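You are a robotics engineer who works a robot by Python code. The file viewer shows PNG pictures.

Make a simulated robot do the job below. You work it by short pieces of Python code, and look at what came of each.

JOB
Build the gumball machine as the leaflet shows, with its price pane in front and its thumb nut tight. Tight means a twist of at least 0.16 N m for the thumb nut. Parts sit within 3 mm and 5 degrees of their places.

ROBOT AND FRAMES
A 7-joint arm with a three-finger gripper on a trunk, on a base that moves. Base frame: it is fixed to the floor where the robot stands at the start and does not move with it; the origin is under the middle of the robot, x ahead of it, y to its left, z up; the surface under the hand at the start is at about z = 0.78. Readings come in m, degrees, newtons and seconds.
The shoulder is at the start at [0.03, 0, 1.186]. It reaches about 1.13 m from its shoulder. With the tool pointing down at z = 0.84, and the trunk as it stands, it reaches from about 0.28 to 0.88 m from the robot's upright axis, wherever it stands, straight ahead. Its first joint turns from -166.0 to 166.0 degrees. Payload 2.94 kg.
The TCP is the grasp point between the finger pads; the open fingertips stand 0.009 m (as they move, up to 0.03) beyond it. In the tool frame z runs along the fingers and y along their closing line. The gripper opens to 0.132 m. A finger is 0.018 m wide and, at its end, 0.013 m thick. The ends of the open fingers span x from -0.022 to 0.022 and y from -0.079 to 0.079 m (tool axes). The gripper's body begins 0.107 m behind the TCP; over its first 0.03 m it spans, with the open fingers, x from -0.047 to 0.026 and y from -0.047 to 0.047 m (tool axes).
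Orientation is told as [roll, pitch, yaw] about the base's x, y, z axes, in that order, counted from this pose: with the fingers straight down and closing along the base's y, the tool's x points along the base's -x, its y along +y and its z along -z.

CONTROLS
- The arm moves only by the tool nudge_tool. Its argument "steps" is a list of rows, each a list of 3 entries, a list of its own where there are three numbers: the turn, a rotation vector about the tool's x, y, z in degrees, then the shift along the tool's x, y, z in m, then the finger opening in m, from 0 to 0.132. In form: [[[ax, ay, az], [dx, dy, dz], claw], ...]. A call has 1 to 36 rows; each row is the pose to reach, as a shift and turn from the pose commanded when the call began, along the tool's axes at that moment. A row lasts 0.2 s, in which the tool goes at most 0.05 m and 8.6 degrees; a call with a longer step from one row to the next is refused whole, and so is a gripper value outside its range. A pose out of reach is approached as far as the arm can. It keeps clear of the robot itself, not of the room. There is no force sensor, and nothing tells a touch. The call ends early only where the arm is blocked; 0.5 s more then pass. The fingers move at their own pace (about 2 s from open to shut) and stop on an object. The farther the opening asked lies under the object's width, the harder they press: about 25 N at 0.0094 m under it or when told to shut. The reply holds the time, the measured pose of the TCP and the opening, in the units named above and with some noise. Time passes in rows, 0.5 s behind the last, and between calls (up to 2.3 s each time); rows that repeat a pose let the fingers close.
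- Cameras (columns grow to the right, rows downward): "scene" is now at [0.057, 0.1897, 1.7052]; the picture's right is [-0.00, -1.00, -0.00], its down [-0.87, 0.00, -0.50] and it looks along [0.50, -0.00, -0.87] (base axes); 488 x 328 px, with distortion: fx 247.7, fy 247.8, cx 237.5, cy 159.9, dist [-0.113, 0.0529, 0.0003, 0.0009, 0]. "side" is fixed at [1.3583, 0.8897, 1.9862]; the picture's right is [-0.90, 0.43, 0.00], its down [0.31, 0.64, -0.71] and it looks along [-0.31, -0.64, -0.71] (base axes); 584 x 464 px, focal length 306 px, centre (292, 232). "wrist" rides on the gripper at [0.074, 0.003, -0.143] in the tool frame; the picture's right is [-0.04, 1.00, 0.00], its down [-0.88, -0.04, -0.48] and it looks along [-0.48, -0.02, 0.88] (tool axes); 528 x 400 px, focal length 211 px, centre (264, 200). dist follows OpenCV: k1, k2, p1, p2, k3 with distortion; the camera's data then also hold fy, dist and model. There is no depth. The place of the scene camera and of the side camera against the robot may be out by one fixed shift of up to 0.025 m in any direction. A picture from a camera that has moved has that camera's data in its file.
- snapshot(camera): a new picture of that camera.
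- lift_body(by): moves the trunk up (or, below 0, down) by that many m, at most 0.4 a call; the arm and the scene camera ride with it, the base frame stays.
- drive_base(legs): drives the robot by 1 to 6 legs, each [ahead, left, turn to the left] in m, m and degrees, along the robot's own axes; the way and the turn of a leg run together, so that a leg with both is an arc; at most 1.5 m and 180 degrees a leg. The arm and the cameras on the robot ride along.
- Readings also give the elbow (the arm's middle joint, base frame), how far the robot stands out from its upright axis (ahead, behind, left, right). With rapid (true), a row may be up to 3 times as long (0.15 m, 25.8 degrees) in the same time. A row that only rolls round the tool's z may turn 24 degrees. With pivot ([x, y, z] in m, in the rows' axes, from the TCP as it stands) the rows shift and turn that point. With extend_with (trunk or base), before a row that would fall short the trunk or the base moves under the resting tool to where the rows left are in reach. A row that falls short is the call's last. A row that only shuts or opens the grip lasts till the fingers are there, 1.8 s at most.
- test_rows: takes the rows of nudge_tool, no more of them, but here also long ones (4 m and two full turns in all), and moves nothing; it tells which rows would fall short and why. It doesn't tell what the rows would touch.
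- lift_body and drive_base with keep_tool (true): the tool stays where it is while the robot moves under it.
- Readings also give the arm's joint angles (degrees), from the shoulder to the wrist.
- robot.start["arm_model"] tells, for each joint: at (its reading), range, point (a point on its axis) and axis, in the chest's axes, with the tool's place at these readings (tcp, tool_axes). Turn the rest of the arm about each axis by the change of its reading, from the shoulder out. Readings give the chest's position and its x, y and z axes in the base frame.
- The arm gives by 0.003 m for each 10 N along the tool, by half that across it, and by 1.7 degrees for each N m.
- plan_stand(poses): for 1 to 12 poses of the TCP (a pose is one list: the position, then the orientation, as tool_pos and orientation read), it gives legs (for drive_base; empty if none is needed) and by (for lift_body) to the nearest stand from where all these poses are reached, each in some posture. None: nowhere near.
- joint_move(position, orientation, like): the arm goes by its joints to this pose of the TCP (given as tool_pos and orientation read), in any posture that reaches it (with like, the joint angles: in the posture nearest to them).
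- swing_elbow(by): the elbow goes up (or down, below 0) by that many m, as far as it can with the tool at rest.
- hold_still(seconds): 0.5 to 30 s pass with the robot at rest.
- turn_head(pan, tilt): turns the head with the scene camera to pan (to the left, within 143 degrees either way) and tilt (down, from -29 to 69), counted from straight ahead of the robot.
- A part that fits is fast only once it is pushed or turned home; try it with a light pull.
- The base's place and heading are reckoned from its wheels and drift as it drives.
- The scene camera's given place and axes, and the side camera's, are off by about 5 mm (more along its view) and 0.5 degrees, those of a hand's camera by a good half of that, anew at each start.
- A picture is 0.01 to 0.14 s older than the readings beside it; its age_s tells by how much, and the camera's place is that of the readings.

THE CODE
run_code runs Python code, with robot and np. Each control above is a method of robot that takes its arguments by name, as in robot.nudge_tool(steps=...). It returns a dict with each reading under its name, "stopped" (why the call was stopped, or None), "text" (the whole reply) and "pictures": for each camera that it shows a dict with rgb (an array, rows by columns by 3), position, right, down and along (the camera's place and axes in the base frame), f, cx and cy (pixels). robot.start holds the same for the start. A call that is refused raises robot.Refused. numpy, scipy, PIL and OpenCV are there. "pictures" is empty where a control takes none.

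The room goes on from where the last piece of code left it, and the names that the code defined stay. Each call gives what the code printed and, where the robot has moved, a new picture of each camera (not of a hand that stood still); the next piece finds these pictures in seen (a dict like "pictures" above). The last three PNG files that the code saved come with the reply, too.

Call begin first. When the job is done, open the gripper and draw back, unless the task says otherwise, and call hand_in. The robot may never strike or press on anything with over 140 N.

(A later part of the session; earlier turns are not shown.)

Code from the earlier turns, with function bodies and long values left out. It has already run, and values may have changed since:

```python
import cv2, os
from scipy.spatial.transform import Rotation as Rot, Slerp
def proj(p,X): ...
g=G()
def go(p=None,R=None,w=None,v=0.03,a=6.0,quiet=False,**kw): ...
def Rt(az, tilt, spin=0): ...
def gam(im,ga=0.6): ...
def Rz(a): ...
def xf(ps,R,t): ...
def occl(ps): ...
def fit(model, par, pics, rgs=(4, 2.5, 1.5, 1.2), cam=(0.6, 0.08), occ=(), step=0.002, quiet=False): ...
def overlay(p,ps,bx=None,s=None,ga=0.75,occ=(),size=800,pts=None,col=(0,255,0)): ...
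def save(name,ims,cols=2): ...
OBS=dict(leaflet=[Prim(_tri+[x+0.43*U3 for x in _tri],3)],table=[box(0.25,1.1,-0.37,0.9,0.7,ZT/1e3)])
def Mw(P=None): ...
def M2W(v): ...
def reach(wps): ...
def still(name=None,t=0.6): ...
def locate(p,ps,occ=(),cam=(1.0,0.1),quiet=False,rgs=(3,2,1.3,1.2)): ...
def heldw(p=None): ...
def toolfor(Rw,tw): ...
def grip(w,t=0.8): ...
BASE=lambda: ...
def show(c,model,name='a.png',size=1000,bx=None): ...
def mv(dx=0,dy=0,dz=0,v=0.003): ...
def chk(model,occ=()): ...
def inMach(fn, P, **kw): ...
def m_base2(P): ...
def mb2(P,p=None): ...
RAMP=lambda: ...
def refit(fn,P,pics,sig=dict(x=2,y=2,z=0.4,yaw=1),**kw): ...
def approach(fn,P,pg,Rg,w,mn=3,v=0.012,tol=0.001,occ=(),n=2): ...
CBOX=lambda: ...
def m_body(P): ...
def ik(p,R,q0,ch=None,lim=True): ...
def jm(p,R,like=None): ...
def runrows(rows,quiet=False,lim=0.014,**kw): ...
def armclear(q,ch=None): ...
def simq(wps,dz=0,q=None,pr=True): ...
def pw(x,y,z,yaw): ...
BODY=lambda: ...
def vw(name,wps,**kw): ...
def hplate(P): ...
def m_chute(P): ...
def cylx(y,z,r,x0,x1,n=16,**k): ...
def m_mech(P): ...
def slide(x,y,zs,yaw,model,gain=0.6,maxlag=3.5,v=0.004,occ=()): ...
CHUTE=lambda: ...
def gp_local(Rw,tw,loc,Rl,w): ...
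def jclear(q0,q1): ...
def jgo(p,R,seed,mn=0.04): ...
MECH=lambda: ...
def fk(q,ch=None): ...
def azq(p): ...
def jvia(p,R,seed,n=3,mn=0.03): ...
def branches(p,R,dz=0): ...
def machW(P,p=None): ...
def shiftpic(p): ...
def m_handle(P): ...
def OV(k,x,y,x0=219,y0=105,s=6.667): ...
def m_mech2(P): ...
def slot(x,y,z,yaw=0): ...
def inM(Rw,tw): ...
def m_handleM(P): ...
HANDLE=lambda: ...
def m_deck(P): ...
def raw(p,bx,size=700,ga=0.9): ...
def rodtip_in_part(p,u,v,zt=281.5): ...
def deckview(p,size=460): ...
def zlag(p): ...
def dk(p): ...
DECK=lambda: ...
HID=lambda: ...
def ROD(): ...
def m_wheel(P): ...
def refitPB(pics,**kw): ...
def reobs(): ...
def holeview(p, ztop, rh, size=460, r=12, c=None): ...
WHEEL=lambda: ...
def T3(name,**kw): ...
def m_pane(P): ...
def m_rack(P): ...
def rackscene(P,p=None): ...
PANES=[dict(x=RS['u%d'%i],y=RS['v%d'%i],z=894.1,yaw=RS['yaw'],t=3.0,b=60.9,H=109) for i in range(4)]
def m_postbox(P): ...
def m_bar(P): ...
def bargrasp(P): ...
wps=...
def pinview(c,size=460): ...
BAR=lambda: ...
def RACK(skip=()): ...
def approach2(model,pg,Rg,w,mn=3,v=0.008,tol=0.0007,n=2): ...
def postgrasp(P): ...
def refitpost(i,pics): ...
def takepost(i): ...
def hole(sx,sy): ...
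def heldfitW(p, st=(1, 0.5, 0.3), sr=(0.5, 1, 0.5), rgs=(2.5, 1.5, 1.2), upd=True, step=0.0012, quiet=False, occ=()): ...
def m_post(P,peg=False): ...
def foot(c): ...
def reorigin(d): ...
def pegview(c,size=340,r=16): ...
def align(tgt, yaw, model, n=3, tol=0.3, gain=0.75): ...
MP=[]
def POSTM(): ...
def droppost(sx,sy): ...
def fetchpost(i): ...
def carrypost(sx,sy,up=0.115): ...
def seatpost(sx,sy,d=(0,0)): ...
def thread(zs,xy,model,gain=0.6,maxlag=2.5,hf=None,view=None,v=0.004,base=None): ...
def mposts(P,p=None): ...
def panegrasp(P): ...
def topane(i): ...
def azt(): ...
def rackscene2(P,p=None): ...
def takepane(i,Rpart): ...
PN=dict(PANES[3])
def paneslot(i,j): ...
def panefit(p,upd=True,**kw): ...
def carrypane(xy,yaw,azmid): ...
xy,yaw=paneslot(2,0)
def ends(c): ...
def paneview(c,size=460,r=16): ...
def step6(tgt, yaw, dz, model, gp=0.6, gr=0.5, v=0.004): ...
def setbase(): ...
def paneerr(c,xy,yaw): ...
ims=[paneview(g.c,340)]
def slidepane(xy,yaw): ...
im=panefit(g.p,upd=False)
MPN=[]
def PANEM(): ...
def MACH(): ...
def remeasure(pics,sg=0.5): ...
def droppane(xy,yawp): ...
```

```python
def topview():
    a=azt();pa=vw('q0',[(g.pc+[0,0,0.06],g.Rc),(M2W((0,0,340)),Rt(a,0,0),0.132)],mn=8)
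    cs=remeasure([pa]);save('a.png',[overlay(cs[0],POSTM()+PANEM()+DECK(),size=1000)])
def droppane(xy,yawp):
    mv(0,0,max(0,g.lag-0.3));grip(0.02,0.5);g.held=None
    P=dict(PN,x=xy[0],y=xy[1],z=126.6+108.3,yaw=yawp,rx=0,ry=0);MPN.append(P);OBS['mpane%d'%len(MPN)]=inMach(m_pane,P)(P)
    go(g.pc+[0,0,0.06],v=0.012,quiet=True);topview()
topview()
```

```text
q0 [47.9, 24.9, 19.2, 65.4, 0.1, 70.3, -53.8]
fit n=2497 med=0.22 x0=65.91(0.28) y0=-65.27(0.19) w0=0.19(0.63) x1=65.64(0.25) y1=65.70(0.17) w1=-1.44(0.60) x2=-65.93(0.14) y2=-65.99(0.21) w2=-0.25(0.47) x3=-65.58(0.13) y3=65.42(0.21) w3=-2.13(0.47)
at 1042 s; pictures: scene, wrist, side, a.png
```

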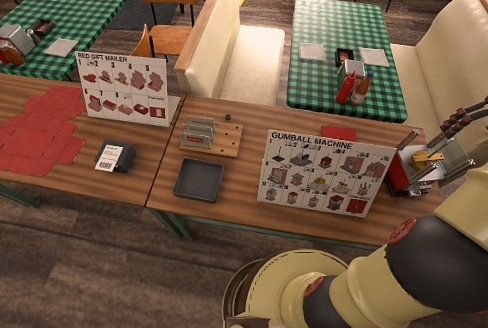

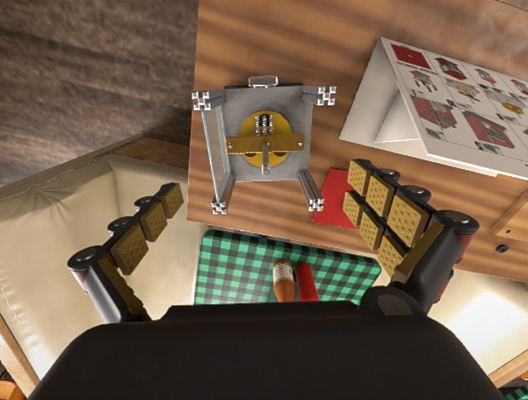

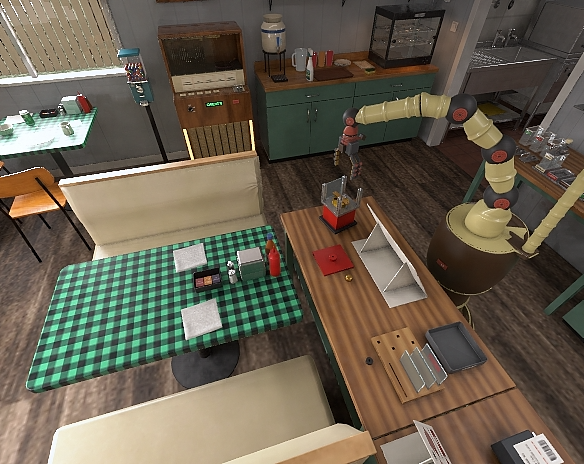

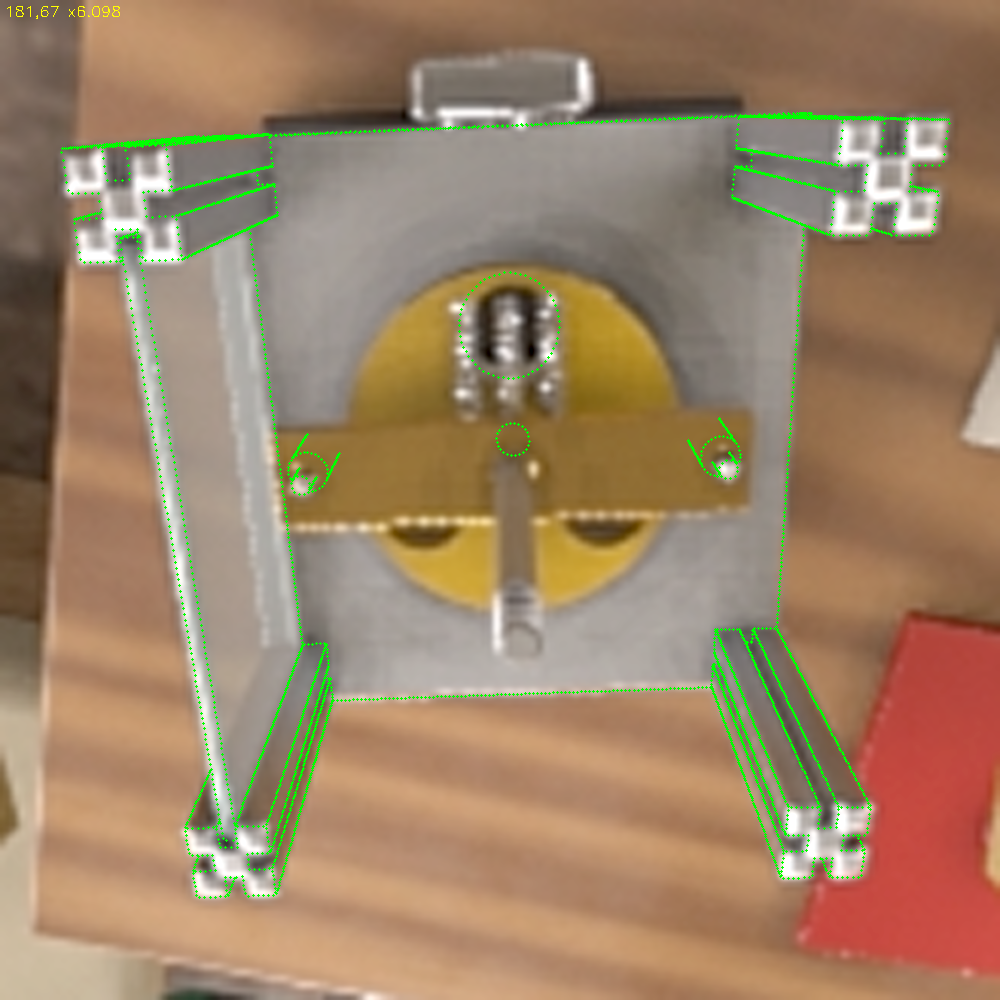

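```python
def carrypane(xy,yaw,azmid):
    wps=[(g.pc+[0,0,0.11],g.Rc),(np.array([0.78,0.50,1.14]),g.Rc),(np.array([0.73,0.10,1.21]),Rt(azmid,10,0)),slot(*xy,312,yaw),slot(*xy,262,yaw)]
    simq(wps);p=vw('pp',wps,v=0.03,mn=6);g.c=locate(p,MACH());return p
def alignpane(xy,yaw):
    align((*xy,246),yaw,MACH,n=0);setbase()
    step6(xy,yaw,240-inM(*heldw(g.c))[0][2],MACH,gp=0.7,gr=0.3)
    for i in range(5):
        e=paneerr(g.c,xy,yaw);print('  err near, far, along',e)
        if np.abs(e[:2]).max()<0.4 and abs(e[2])<0.55: break
        step6(xy,yaw,0.5*(238.5-inM(*heldw(g.c))[0][2]),MACH,gr=0.25)
    setbase()
c=topane(2);assert np.abs(c['tp']-panegrasp(PANES[2])[0]).max()<0.0012
p,c=takepane(2,Rz(-90));i0=overlay(c,RACK()+xf(g.held['ps'],*heldw(c)),size=700,bx=(264,170,100))
xy,yaw=paneslot(3,1);print(xy,yaw)
p=carrypane(xy,yaw,40);im=panefit(p);alignpane(xy,yaw)
save('a.png',[i0,paneview(g.c,700)]);save('b.png',[im])
```

```text
[ 54.  13.  31.  66.  19.  62. -68.] [345. 181.  -0.]
[ 29.  16.  33.  56.  15.  73. -83.] [356. 140.  -0.]
[ -9.  16.  34.  60.  10.  66. -75.] [444. 126.  -0.]
[-24.  38.  34.  46.  10.  57. -62.] [692. 104.  -0.]
[-24.  43.  35.  45.  11.  52. -63.] [718. 129.  -0.]
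p0 [-23.4, 40.0, 23.5, 58.0, 10.7, 53.0, -62.7]
fit n=785 med=0.24 
 located: vs reading [-0.09 -0.85 -1.46] vs cmd [-0.59 -1.63 -1.52] [ 0.02  0.01 -0.35]
fit n=1906 med=0.17 ry=-0.14(0.13) x=788.55(0.14) y=700.94(0.63) z=893.41(0.46) yaw=-8.87(0.08)
was {'x': np.float64(788.83), 'y': 700.32, 'z': 893.5, 'yaw': -9.05}
 grasp err [1.1 0.8 0.1] reading [1.1 0.9 0.8] [-0.2  -0.13  0.01]
 grasp err [ 1.3 -0.7  0.6] reading [0.5 0.1 0.2] [-0.11  0.4  -0.02]
 grasp err [ 0.5 -0.7  0.6] reading [ 0.2 -0.3  0. ] [-0.09  0.42 -0.03]
width 0.0084
width 0.0026
fit n=636 med=0.20 
 located: vs reading [-0.76  0.53 -0.28] vs cmd [1.63 0.12 0.26] [ 0.07 -0.19 -0.03]
  rise [1.  0.6 0.2] [ 1.3 -0.3 -1.6]
  rise [1.3 0.5 0.3] [ 0.4 -0.6 -0.8]
  rise [ 1.2 -0.2 -0.4] [ 0.5 -0.3 -1.4]
[ 0.0302 65.5626] 0.12366984172456774
[-23.  35.  28.  51.  10.  62. -61.] [742. 144.  -0.]
[ -8.  18.  34.  55.  10.  70. -76.] [686. 117.  -0.]
[ 26.  13.  33.  54.   9.  75. -67.] [474. 136.  -0.]
[ 48.   5.  36.  64.   8.  70. -55.] [404. 151.  -0.]
[ 48.   6.  37.  67.   9.  64. -56.] [355. 199.  -0.]
pp [47.2, 11.5, 23.5, 78.0, 9.1, 61.2, -56.7]
fit n=2245 med=0.25 
 located: vs reading [-0.69 -0.22 -0.42] vs cmd [ 1.04  0.21 -1.78] [0.3  0.22 0.16]
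fit n=610 med=0.23 x=0.15(0.04) y=-0.12(0.26) z=-0.01(0.28) a=-0.02(0.23) b=0.09(0.05) c=0.04(0.05)
  in tool: centre y -0.06, normal [ -0.02 -57.3    0.28]
part [  0.01  64.75 244.62] [-0.07 -0.18  0.3 ] | cmd [ -0.71  64.91 247.78] [-0.32 -0.19 -0.03] | reading [  0.15  64.48 245.51] w 0.0026
part [  0.32  66.07 239.61] [-0.18 -0.16 -0.23] moved -5.0 of -4.6 lag -0.4 | read [  2.08  65.88 240.78] 0.0026
  err near, far, along [0.88 0.14 0.29]
part [ -0.52  65.95 238.62] [-0.14 -0.16 -0.21] moved -1.0 of -0.6 lag -0.8 | read [ -0.79  65.89 239.24] 0.0026
  err near, far, along [ 0.74  0.03 -0.55]
part [ -0.29  65.62 238.79] [ 0.01 -0.1   0.31] moved 0.2 of -0.1 lag -0.6 | read [ -0.41  65.73 239.93] 0.0026
  err near, far, along [-0.13  0.26 -0.32]
   ends [-60.99  65.3  238.69] [ 60.41  65.95 238.9 ]
at 1080 s; pictures: scene, wrist, side, a.png, b.png
```

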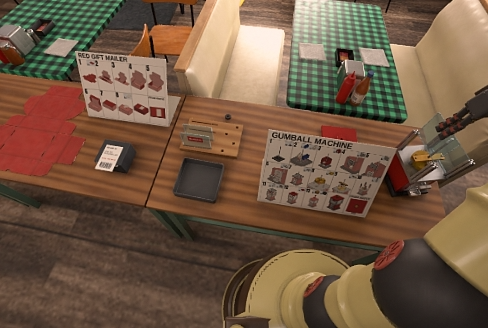

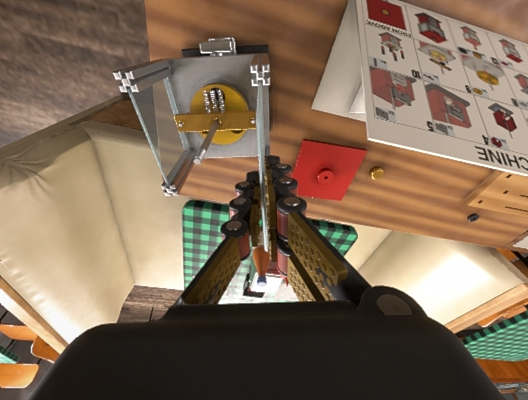

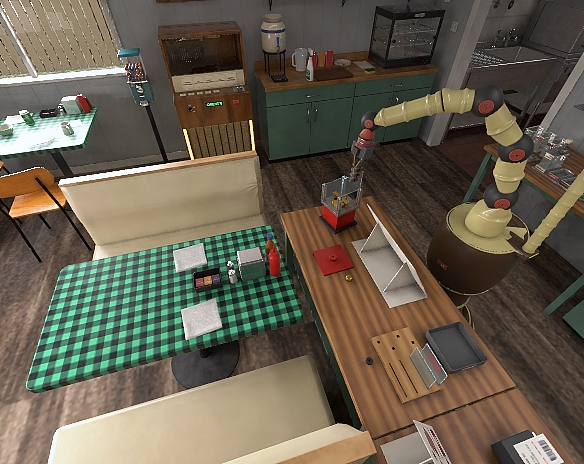

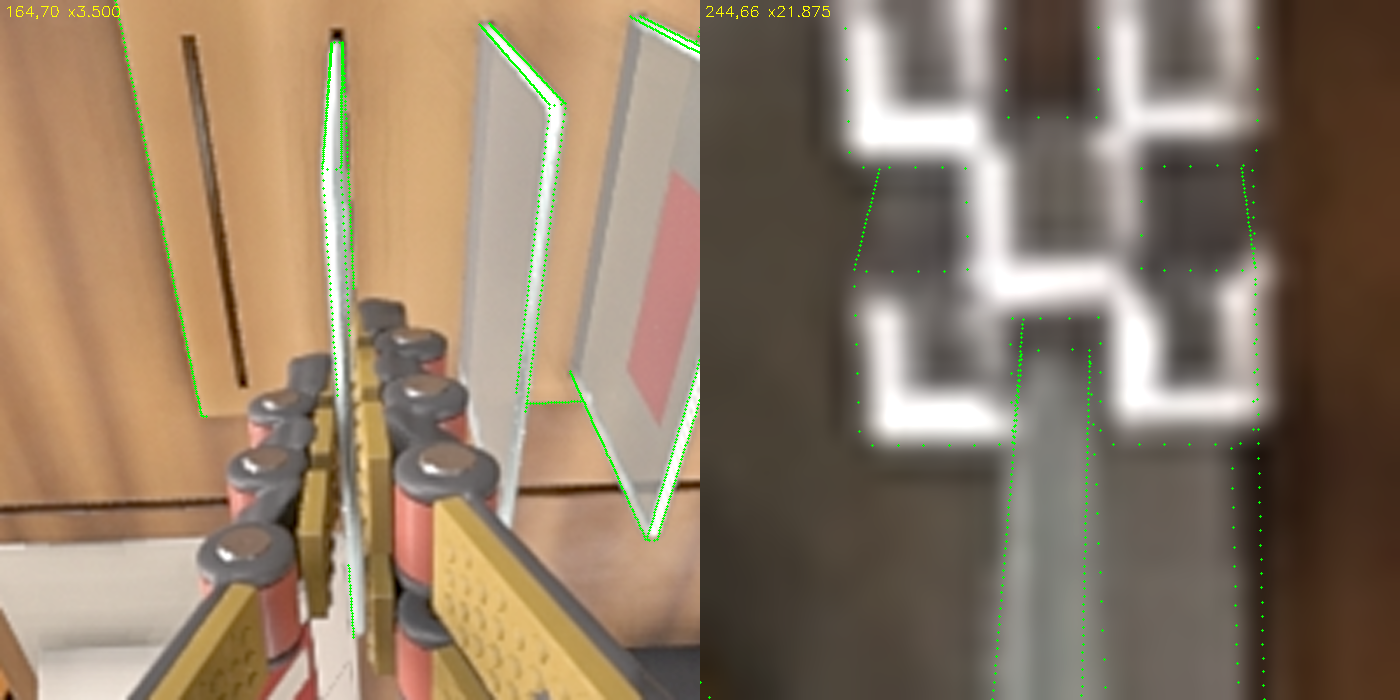

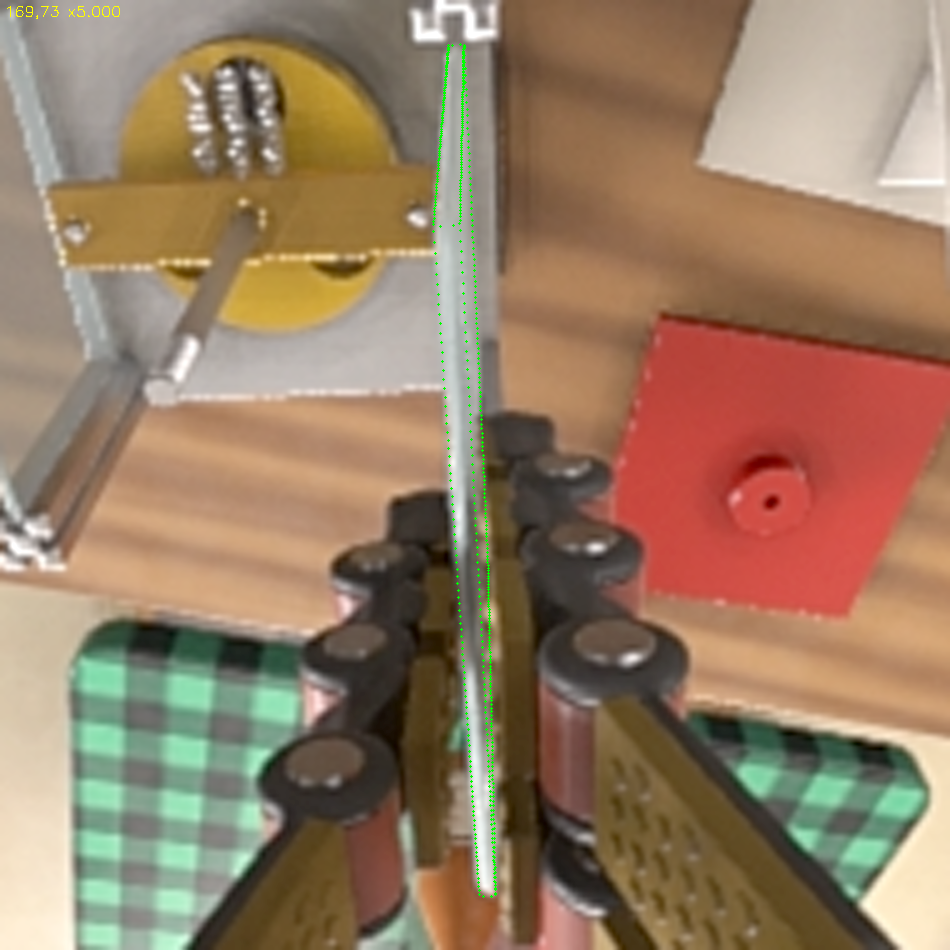

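```python
def enterpane(xy,yaw):
    ims=[]
    for dz in(-2,-2,-3,-4):
        c=step6(xy,yaw,dz,MACH,gp=0.4,gr=0.0);ims.append(paneview(c,340))
        if g.lag>2.2: print('lag');save('b.png',ims,4);return False
    save('b.png',ims,4);panefit(g.p,upd=False);return inM(*heldw(g.c))[0][2]<230
if enterpane(xy-[0.2,0],yaw) and slidepane(xy,yaw):
    z=inM(*heldw(g.c))[0][2];print(z)
    if z<127.6: droppane(xy,yaw-90)
```

```text
part [  0.33  65.04 237.32] [-0.02 -0.09  0.29] moved -1.5 of -2.0 lag 0.5 | read [  0.67  65.54 238.09] 0.0026
   ends [-60.37  64.73 237.23] [ 61.03  65.35 237.41]
part [  0.5   65.1  235.47] [-0.06 -0.09  0.26] moved -1.8 of -2.0 lag 0.7 | read [  1.15  64.89 236.03] 0.0026
   ends [-60.2   64.82 235.38] [ 61.19  65.38 235.57]
part [  0.14  65.27 232.16] [ 0.01 -0.06  0.29] moved -3.3 of -3.0 lag 0.4 | read [  0.29  65.57 232.95] 0.0026
   ends [-60.56  64.97 232.09] [ 60.84  65.58 232.22]
part [  0.71  65.85 228.43] [-0.05 -0.06  0.27] moved -3.7 of -4.0 lag 0.6 | read [  0.68  65.95 228.92] 0.0026
   ends [-59.99  65.56 228.37] [ 61.41  66.14 228.49]
fit n=549 med=0.19 x=0.04(0.04) y=-0.07(0.28) z=-0.02(0.28) a=-0.00(0.26) b=0.03(0.05) c=-0.02(0.05)
  in tool: centre y -0.06, normal [ -0.02 -57.3    0.28]
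part [  0.87  65.39 214.46] [-0.02 -0.08  0.31] moved -14.0 of -14.0 lag 0.7 | read [  1.09  65.49 214.6 ] 0.0026
part [ -1.07  65.42 201.11] [-0.01 -0.07  0.31] moved -13.3 of -14.0 lag 1.3 | read [ -1.36  65.78 201.1 ] 0.0026
part [ -0.35  65.1  186.96] [-0.09 -0.1   0.22] moved -14.2 of -14.0 lag 1.2 | read [ -0.19  64.61 186.9 ] 0.0026
part [  0.4   66.28 172.58] [-0.04 -0.05  0.32] moved -14.4 of -14.0 lag 0.8 | read [  1.39  66.1  172.43] 0.0026
part [ -0.29  64.95 160.03] [-0.09 -0.09  0.24] moved -12.6 of -14.0 lag 2.2 | read [ -0.41  64.76 160.43] 0.0026
part [ -0.55  66.11 145.72] [-0.04 -0.08  0.29] moved -14.3 of -14.0 lag 1.9 | read [  0.62  65.38 145.41] 0.0026
part [  0.2   66.52 132.05] [-0.01 -0.05  0.31] moved -13.7 of -14.0 lag 2.3 | read [  1.09  65.98 132.25] 0.0026
part [  0.19  66.35 130.67] [-0.03 -0.04  0.31] moved -1.4 of -1.6 lag 2.4 | read [  0.64  65.65 130.88] 0.0026
part [  0.17  65.83 128.27] [-0.06 -0.02  0.31] moved -2.4 of -2.5 lag 0.1 | read [  0.22  66.2  128.53] 0.0026
part [  0.11  65.69 127.64] [ 0.01 -0.09  0.36] moved -0.6 of -2.0 lag 1.5 | read [  0.8   65.77 127.5 ] 0.0026
part [  0.16  65.33 127.33] [ 0.   -0.16  0.33] moved -0.3 of -1.5 lag 2.7 | read [  0.82  65.5  127.43] 0.0026
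127.33
width 0.0198
q0 [47.4, 25.2, 18.9, 64.9, 0.3, 71.0, -52.9]
fit n=1997 med=0.23 x0=66.10(0.28) y0=-65.20(0.19) w0=-0.25(0.64) x1=65.88(0.27) y1=65.76(0.19) w1=-2.14(0.62) x2=-65.95(0.16) y2=-65.76(0.22) w2=-0.70(0.61) x3=-65.55(0.17) y3=65.51(0.22) w3=-1.53(0.68)
at 1106 s; pictures: scene, wrist, side, b.png, a.png
```

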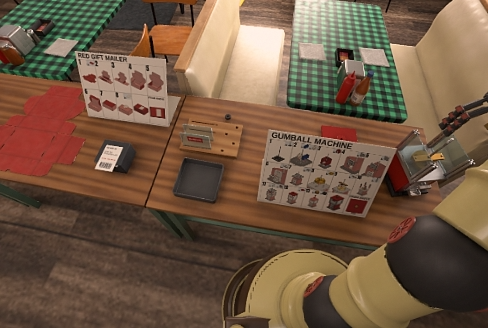

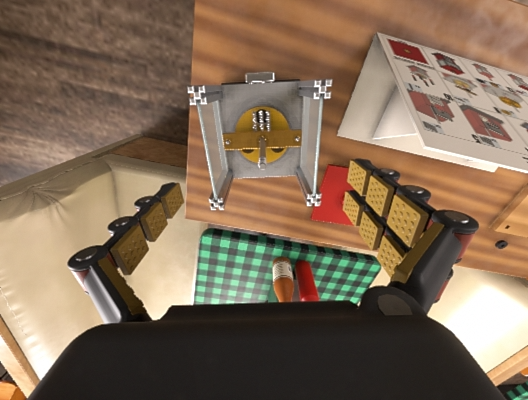

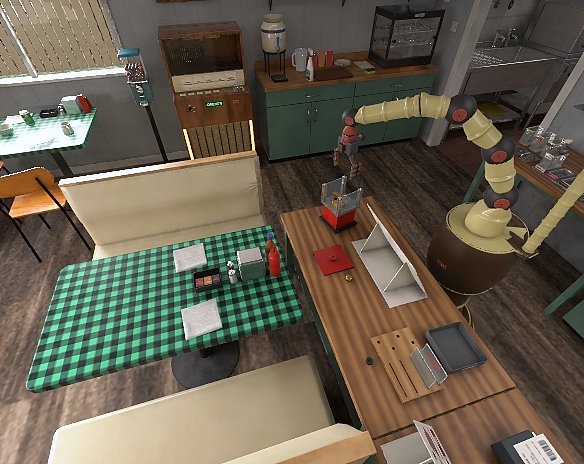

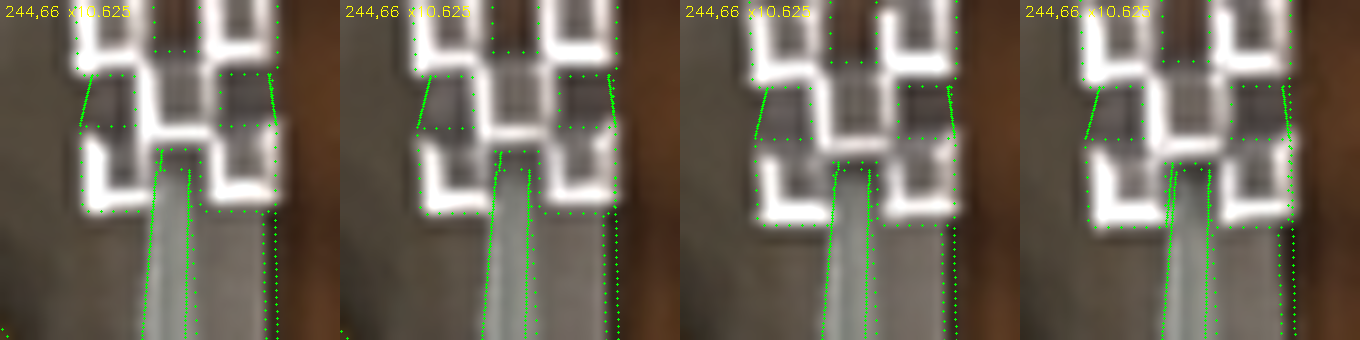

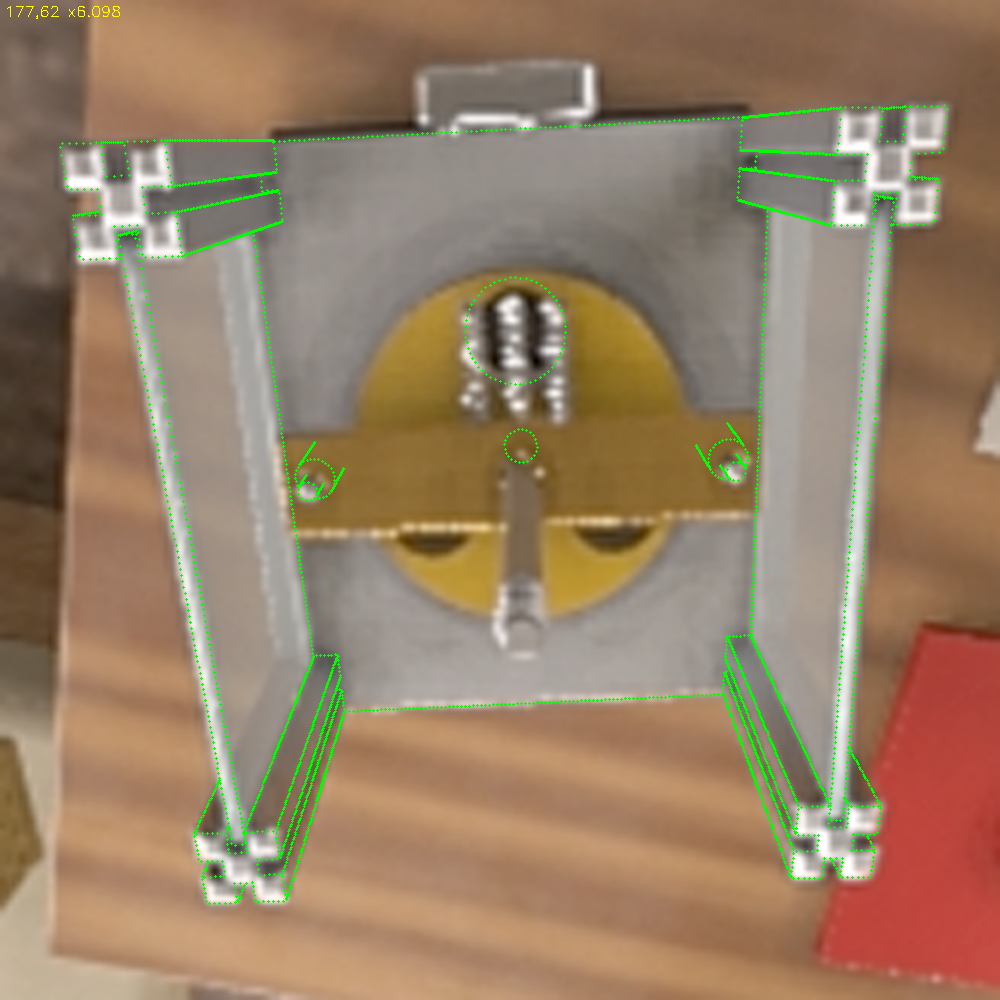

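```python
pa=g.pics['q0']
pb=vw('q1',[(M2W((0,0,345)),Rt(50,0,0)),(M2W((0,-10,335)),Rt(96,0,0))],mn=10)
cs=remeasure([pa,pb])
def paneerr(c,xy,yaw):
    # yaw: heading of the line from the near post to the far post
    u=np.array([np.cos(np.radians(yaw)),np.sin(np.radians(yaw))]);n=np.array([-u[1],u[0]]);E=ends(c)
    return np.array([(E[0][:2]-xy)@n,(E[1][:2]-xy)@n,((E[0][:2]+E[1][:2])/2-xy)@u]).round(2)
c=topane(1);assert np.abs(c['tp']-panegrasp(PANES[1])[0]).max()<0.0012
p,c=takepane(1,Rz(-90));i0=overlay(c,RACK()+xf(g.held['ps'],*heldw(c)),size=700,bx=(264,170,100))
xy,yaw=paneslot(0,1);print(xy,yaw)
wps=[(g.pc+[0,0,0.11],g.Rc),(np.array([0.78,0.50,1.14]),g.Rc),(np.array([0.73,0.10,1.21]),Rt(88,10,0)),slot(*xy,312,yaw),slot(*xy,262,yaw),slot(*xy,126,yaw)]
simq(wps);print(reach(wps));save('a.png',[i0])
```

```text
q1 [47.9, 26.9, 18.4, 63.4, 0.1, 71.5, -143.4]
fit n=4321 med=0.24 x0=66.28(0.17) y0=-65.29(0.11) w0=-0.46(0.42) x1=66.07(0.16) y1=65.73(0.16) w1=-2.65(0.54) x2=-65.83(0.13) y2=-66.01(0.13) w2=-1.27(0.41) x3=-65.47(0.13) y3=65.66(0.18) w3=-0.82(0.58)
[  52.   39.   20.   36.   11.  102. -147.] [344. 181.  -0.]
[ 29.  14.  36.  53.  15.  74. -82.] [353. 138.  -0.]
[ -9.  16.  35.  60.  10.  66. -75.] [444. 126.  -0.]
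[-26.  32.  35.  56.  11.  52. -61.] [694. 107.  -0.]
[-26.  37.  36.  55.  11.  47. -62.] [737. 142.  -0.]
p0 [-25.5, 34.8, 24.6, 66.1, 11.2, 48.7, -61.9]
fit n=592 med=0.23 
 located: vs reading [ 0.93 -1.24 -0.95] vs cmd [0.87 1.98 1.89] [0.34 0.09 0.06]
fit n=1455 med=0.16 ry=-0.43(0.15) x=745.05(0.11) y=706.64(0.25) z=892.95(0.36) yaw=-9.00(0.09)
was {'x': np.float64(745.32), 'y': 707.16, 'z': 893.5, 'yaw': -9.05}
 grasp err [ 0.2 -2.9 -1. ] reading [-0.3 -1.9 -0.5] [-0.26  0.25  0.04]
 grasp err [ 0.4 -0.5 -1.1] reading [ 0.1  0.8 -0.6] [-0.29  0.27  0.06]
 grasp err [-1.5  0.3  0.5] reading [-2.3  0.5  1.5] [-0.39 -0.19  0.05]
Traceback (most recent call last):
  File "code173", line 8, in <module>
    c=topane(1);assert np.abs(c['tp']-panegrasp(PANES[1])[0]).max()<0.0012
                       ^^^^^^^^^^^^^^^^^^^^^^^^^^^^^^^^^^^^^^^^^^^^^^^^^^^
AssertionError
at 1127 s; pictures: scene, wrist, side
```

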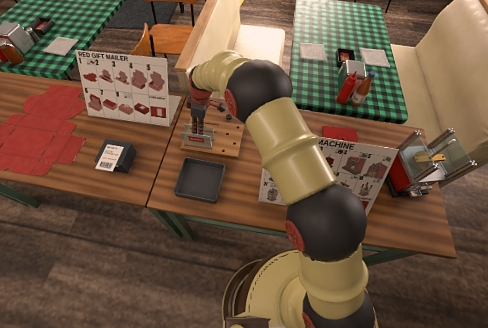

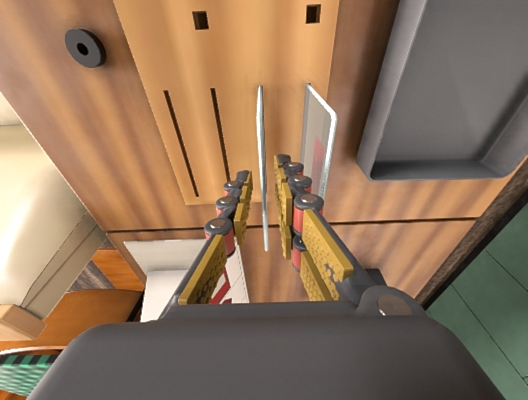

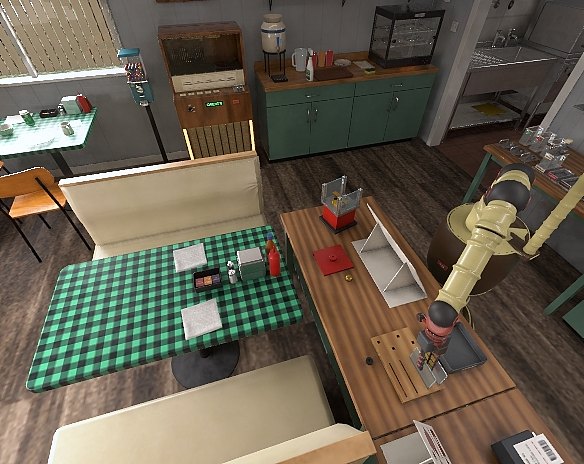

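```python
def recentre(pg,model,n=4,tol=0.0007):
    for i in range(n+1):
        p=still();c=locate(p,model(),quiet=True,cam=(0.9,0.12));e=c['tp']-pg;print(' err',(e*1000).round(1))
        if abs(e[0])<tol and np.abs(e).max()<0.0013: return c
        go(g.pc-0.5*e,quiet=True,v=0.004)
    raise RuntimeError('off')
c=recentre(panegrasp(PANES[1])[0],RACK)
p,c=takepane(1,Rz(-90));i0=overlay(c,RACK()+xf(g.held['ps'],*heldw(c)),size=700,bx=(264,170,100))
xy,yaw=paneslot(0,1);print(xy,yaw)
wps=[(g.pc+[0,0,0.11],g.Rc),(np.array([0.78,0.50,1.14]),g.Rc),(np.array([0.73,0.10,1.21]),Rt(88,10,0)),slot(*xy,312,yaw),slot(*xy,262,yaw),slot(*xy,126,yaw)]
simq(wps);print(reach(wps));save('a.png',[i0])
```

```text
err [-1.6  0.3  0.5]
 err [ 0.8 -0.4  0.4]
 err [ 0.9 -0.6 -0.7]
 err [ 0.   1.4 -0.8]
 err [0.1 0.6 0.1]
width 0.0074
width 0.0028
fit n=458 med=0.24 
 located: vs reading [ 0.52 -0.13 -0.51] vs cmd [ 0.38 -1.61 -2.76] [-0.48  0.08  0.06]
  rise [ 0.2 -1.7 -1.7] [ 0.2 -1.6 -1.2]
  rise [ 0.8 -3.2 -1.6] [-0.1 -1.2 -0.7]
  rise [-0.6 -2.6 -2.2] [ 0.3 -1.6 -1. ]
[66.1751  0.2241] 90.0958697271407
[-25.  29.  29.  60.  10.  57. -60.] [761. 156.  -0.]
[ -8.  19.  32.  56.  10.  70. -76.] [687. 117.  -0.]
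[  26.   20.   32.   45.    9.   87. -114.] [475. 141.  -0.]
[  46.   38.   27.   21.    6.  101. -140.] [378. 148.  -0.]
[  46.   35.   33.   23.    6.   96. -141.] [340. 142.  -0.]
[  46.   36.   39.   31.    6.   81. -143.] [221. 119.  -0.]
every row is in reach
at 1140 s; pictures: scene, wrist, side, a.png
```

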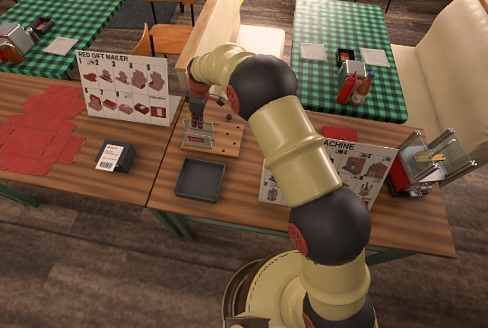

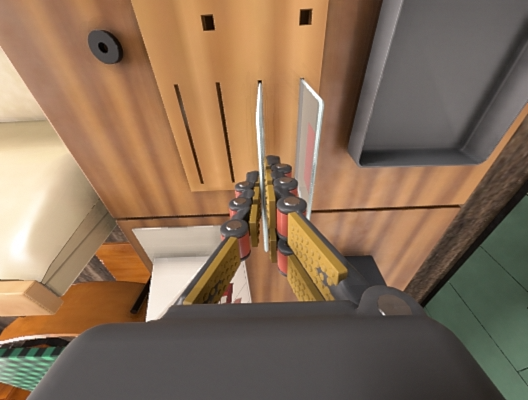

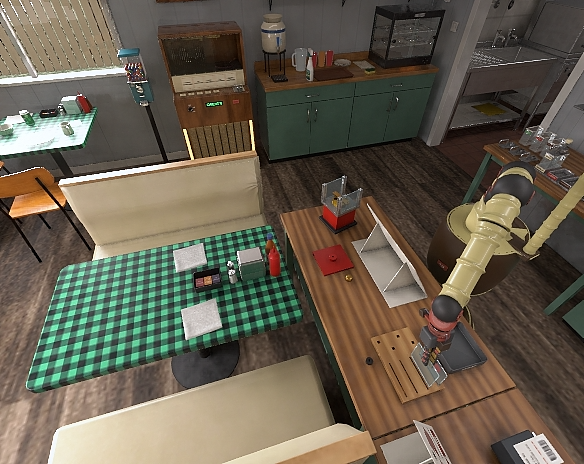

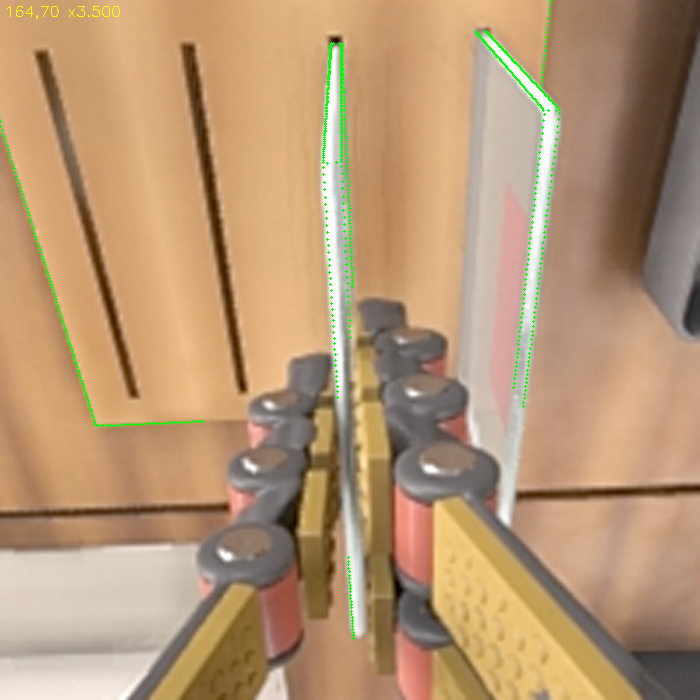

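```python
def carrypane(xy,yaw,azmid):
    wps=[(g.pc+[0,0,0.11],g.Rc),(np.array([0.78,0.50,1.14]),g.Rc),(np.array([0.73,0.10,1.21]),Rt(azmid,10,0)),slot(*xy,312,yaw),slot(*xy,265,yaw)]
    p=vw('pp',wps,v=0.03,mn=6);g.c=locate(p,MACH());return p
p=carrypane(xy,yaw,88);im=panefit(p);alignpane(xy,yaw)
save('a.png',[paneview(g.c,700),cv2.resize(im,(700,700))]);show(g.c,MACH,'b.png',950,(264,150,140))
```

```text
pp [45.6, 40.5, 10.2, 47.4, 6.1, 89.1, -141.4]
fit n=1990 med=0.31 
 located: vs reading [-0.69 -0.54  0.08] vs cmd [ 1.68 -1.11  0.3 ] [ 0.19  0.04 -0.13]
fit n=618 med=0.28 x=0.04(0.04) y=0.54(0.29) z=0.08(0.29) a=0.16(0.24) b=-0.85(0.05) c=0.22(0.05)
  in tool: centre y -1.63, normal [ -0.3  -57.29  -0.81]
part [ 63.75   0.13 245.47] [-0.19 -0.04 90.28] | cmd [ 64.65   1.16 245.7 ] [-0.02  0.19 90.23] | reading [ 64.8    0.42 246.52] w 0.0028
part [ 67.11  -0.29 240.91] [-0.16 -0.08 90.28] moved -4.6 of -5.5 lag 0.9 | read [ 68.11  -0.13 240.6 ] 0.0028
  err near, far, along [-1.12 -0.75 -0.52]
part [ 66.41   0.44 239.62] [-0.19 -0.07 90.24] moved -1.3 of -1.2 lag 0.8 | read [ 67.57   1.28 239.11] 0.0028
  err near, far, along [-0.39 -0.09  0.22]
   ends [ 66.67 -60.26 239.55] [ 66.16  61.14 239.69]
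at 1155 s; pictures: scene, wrist, side, a.png, b.png
```

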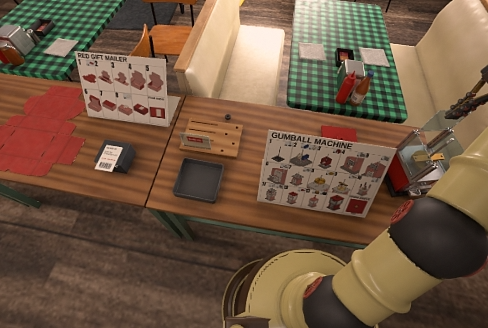

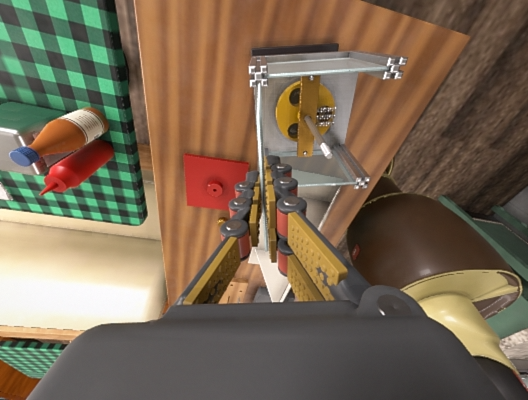

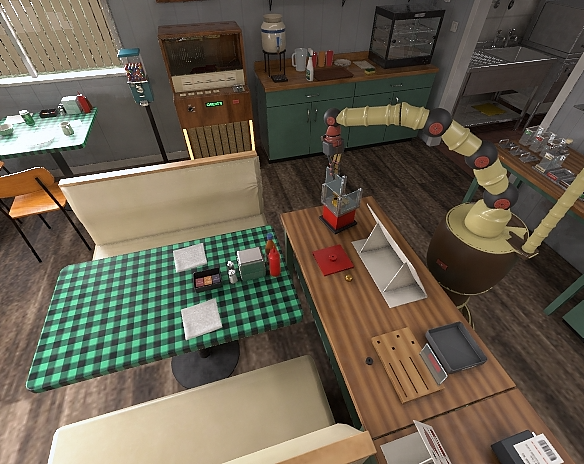

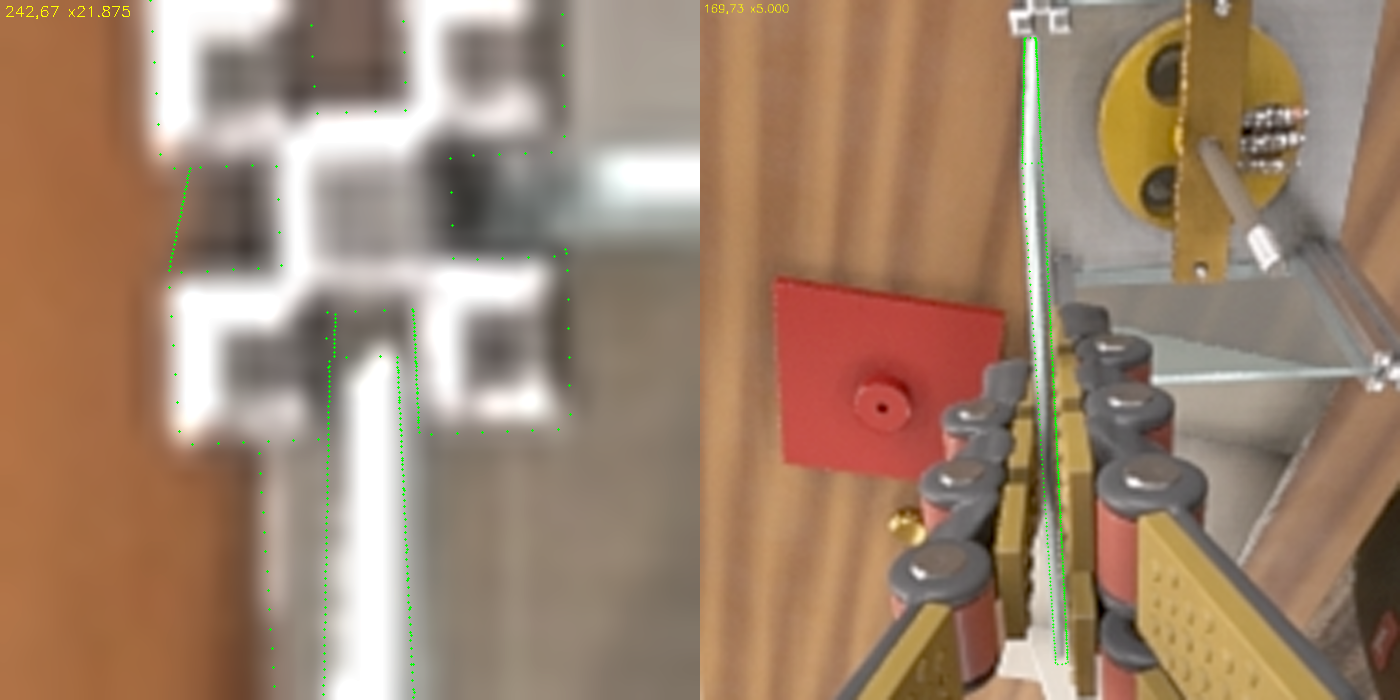

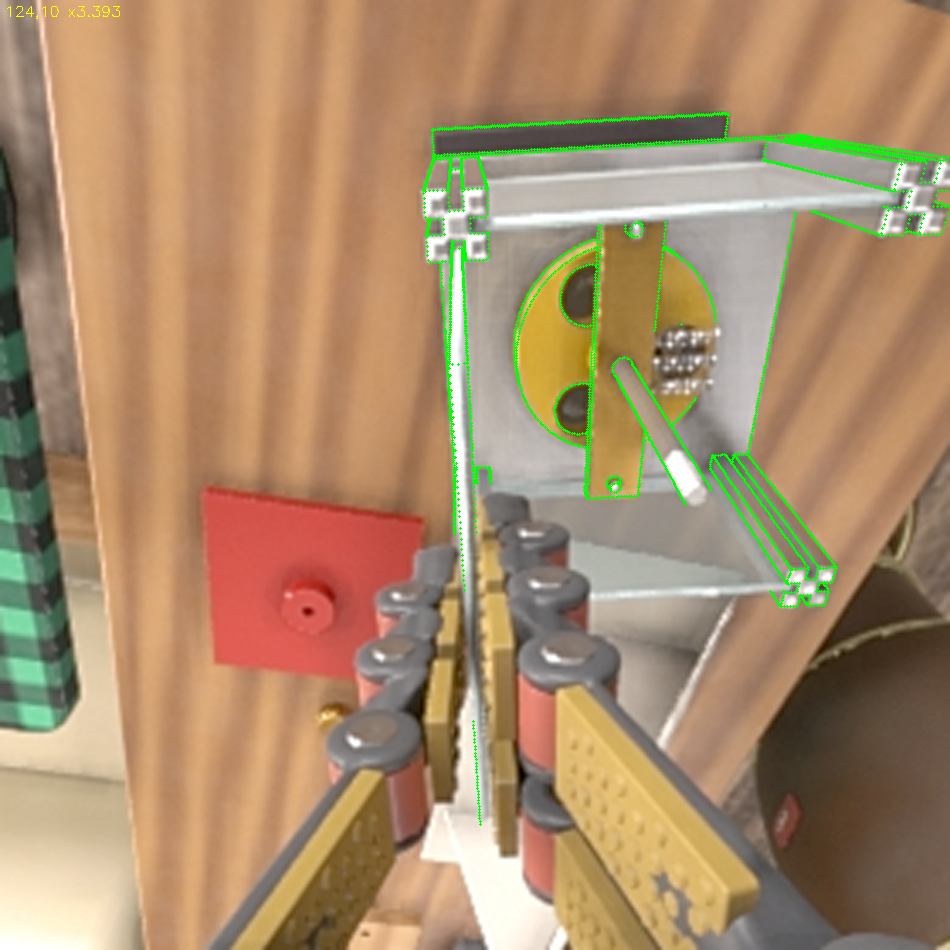

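```python
def setpane_nominal():
    H=g.held;n=H['R'][:,0];nd=np.array([-0.09,-57.3,0.24]);nd/=np.linalg.norm(nd)
    Q=Rot.from_rotvec(np.cross(n,nd)).as_matrix();H['R']=Q@H['R'];H['t']=H['t'].copy();H['t'][1]=-0.00006
Hfit=dict(g.held);g.held=dict(g.held);setpane_nominal()
def strip(p,H,v0=76,v1=136):
    s=14;im=np.ascontiguousarray(gam(cv2.resize(np.ascontiguousarray(p['rgb'][v0:v1,248:274]),None,fx=s,fy=s,interpolation=cv2.INTER_CUBIC),1.3))
    if H:
        R=p['tR']@H['R'];t=p['tp']+p['tR']@H['t']
        for x in(-.0015,.0015):
            X=np.array([[x,-.0607,z] for z in np.linspace(0,.1083,14)]+[[x,y,.1083] for y in np.linspace(-.0607,0,24)])@R.T+t
            for u,v in (proj(p,X)-[248,v0])*s: cv2.circle(im,(int(u),int(v)),2,(0,255,0),-1)
    return im
save('a.png',[strip(c,g.held),strip(g.pics['pp'],g.held),strip(g.c,g.held),strip(g.c,Hfit),strip(g.c,None)],5)
print(ends(g.c),paneerr(g.c,xy,yaw))
```

```text
[array([ 65.07, -60.26, 239.57]), array([ 64.63,  61.14, 239.71])] [1.21 1.44 0.22]
at 1155 s; pictures: a.png
```

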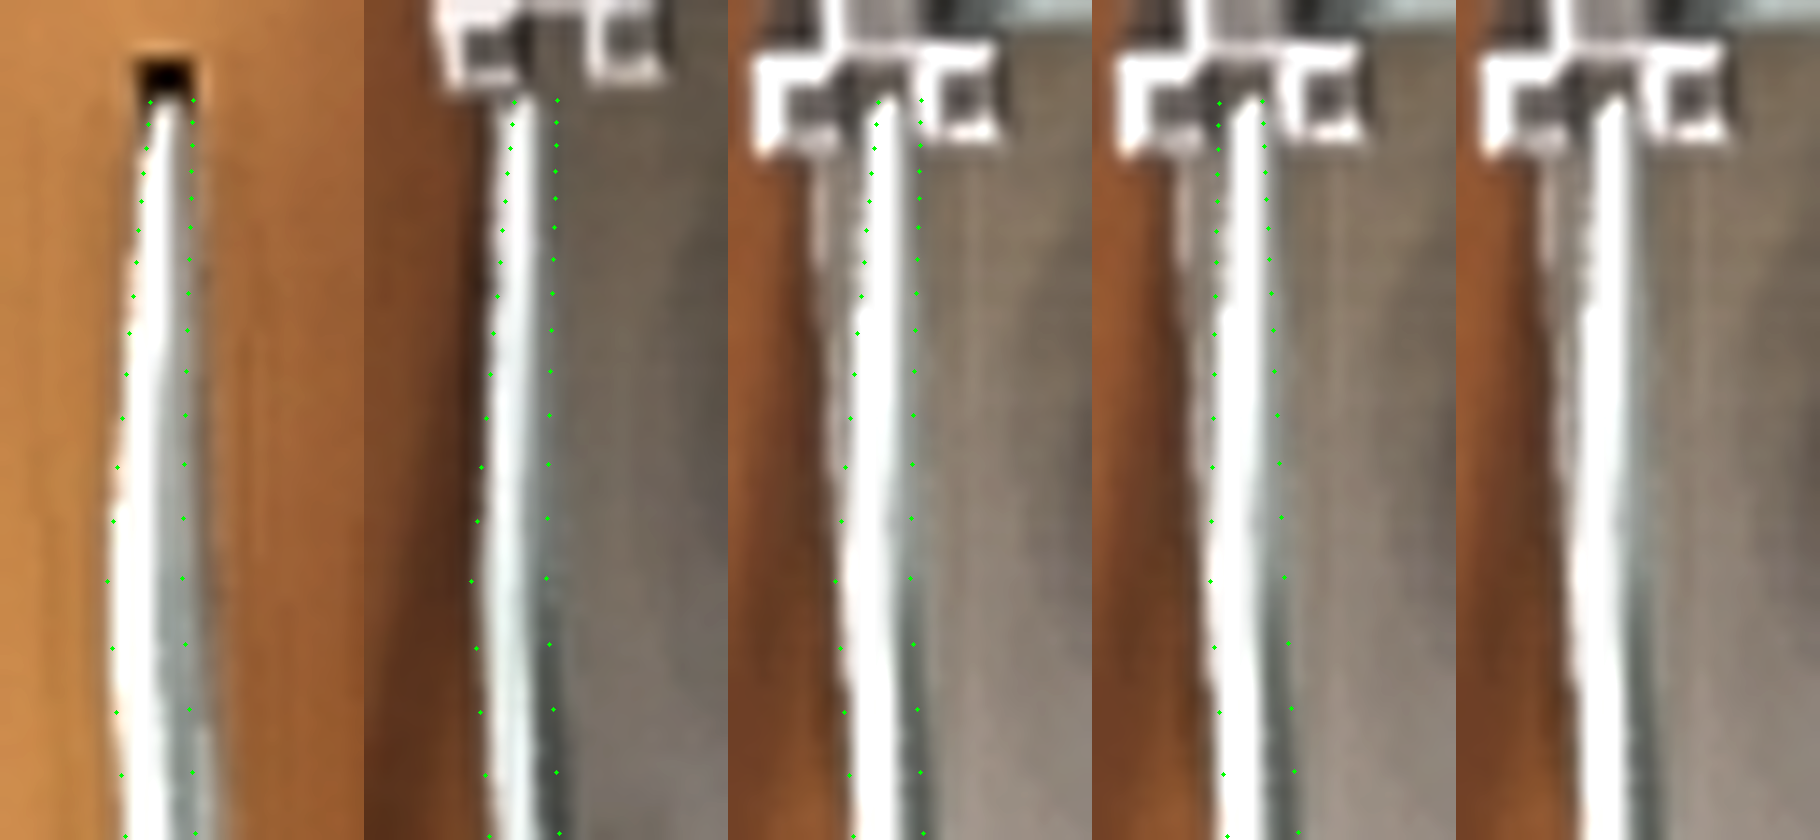

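```python
g.held['t'][1]=-0.00025
def trim(xy,yaw,n=6):
    setbase()
    for i in range(n):
        e=paneerr(g.c,xy,yaw);print('  err near, far, along',e)
        if np.abs(e[:2]).max()<0.4 and abs(e[2])<0.55: break
        step6(xy,yaw,0.5*(238.5-inM(*heldw(g.c))[0][2]),MACH,gp=0.55,gr=0.2)
    setbase()
trim(xy,yaw)
save('a.png',[paneview(g.c,700),raw(g.c,(260,83,16),700,1.3)])
```

```text
err near, far, along [1.02 1.25 0.22]
part [ 65.08   0.42 239.72] [ 0.9  -0.07 90.21] moved 0.1 of -0.6 lag 0.7 | read [ 66.19   1.24 239.12] 0.0028
  err near, far, along [0.98 1.21 0.2 ]
part [ 65.53  -0.05 238.77] [ 0.92 -0.08 90.23] moved -0.9 of -0.6 lag 0.3 | read [ 66.3    0.44 238.69] 0.0028
  err near, far, along [ 0.5   0.78 -0.27]
part [ 65.38  -0.99 238.49] [ 0.48  0.43 90.24] moved -0.3 of -0.1 lag 0.2 | read [ 65.86  -0.68 238.25] 0.0028
  err near, far, along [ 0.64  0.95 -1.22]
part [ 65.73  -0.54 238.4 ] [ 0.47  0.42 90.15] moved -0.1 of 0.0 lag 0.1 | read [ 66.02  -0.42 238.79] 0.0028
  err near, far, along [ 0.38  0.5  -0.77]
part [ 65.74  -0.53 238.43] [ 0.47  0.42 90.16] moved 0.0 of 0.0 lag 0.1 | read [ 66.02  -0.42 238.79] 0.0028
  err near, far, along [ 0.37  0.5  -0.75]
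part [ 66.13   1.02 239.35] [ 0.46 -0.12 90.18] moved 0.9 of 0.0 lag 0.9 | read [ 66.5    1.25 239.86] 0.0028
   ends [ 66.32 -59.68 239.22] [ 65.93  61.72 239.48]
at 1161 s; pictures: scene, wrist, side, a.png
```

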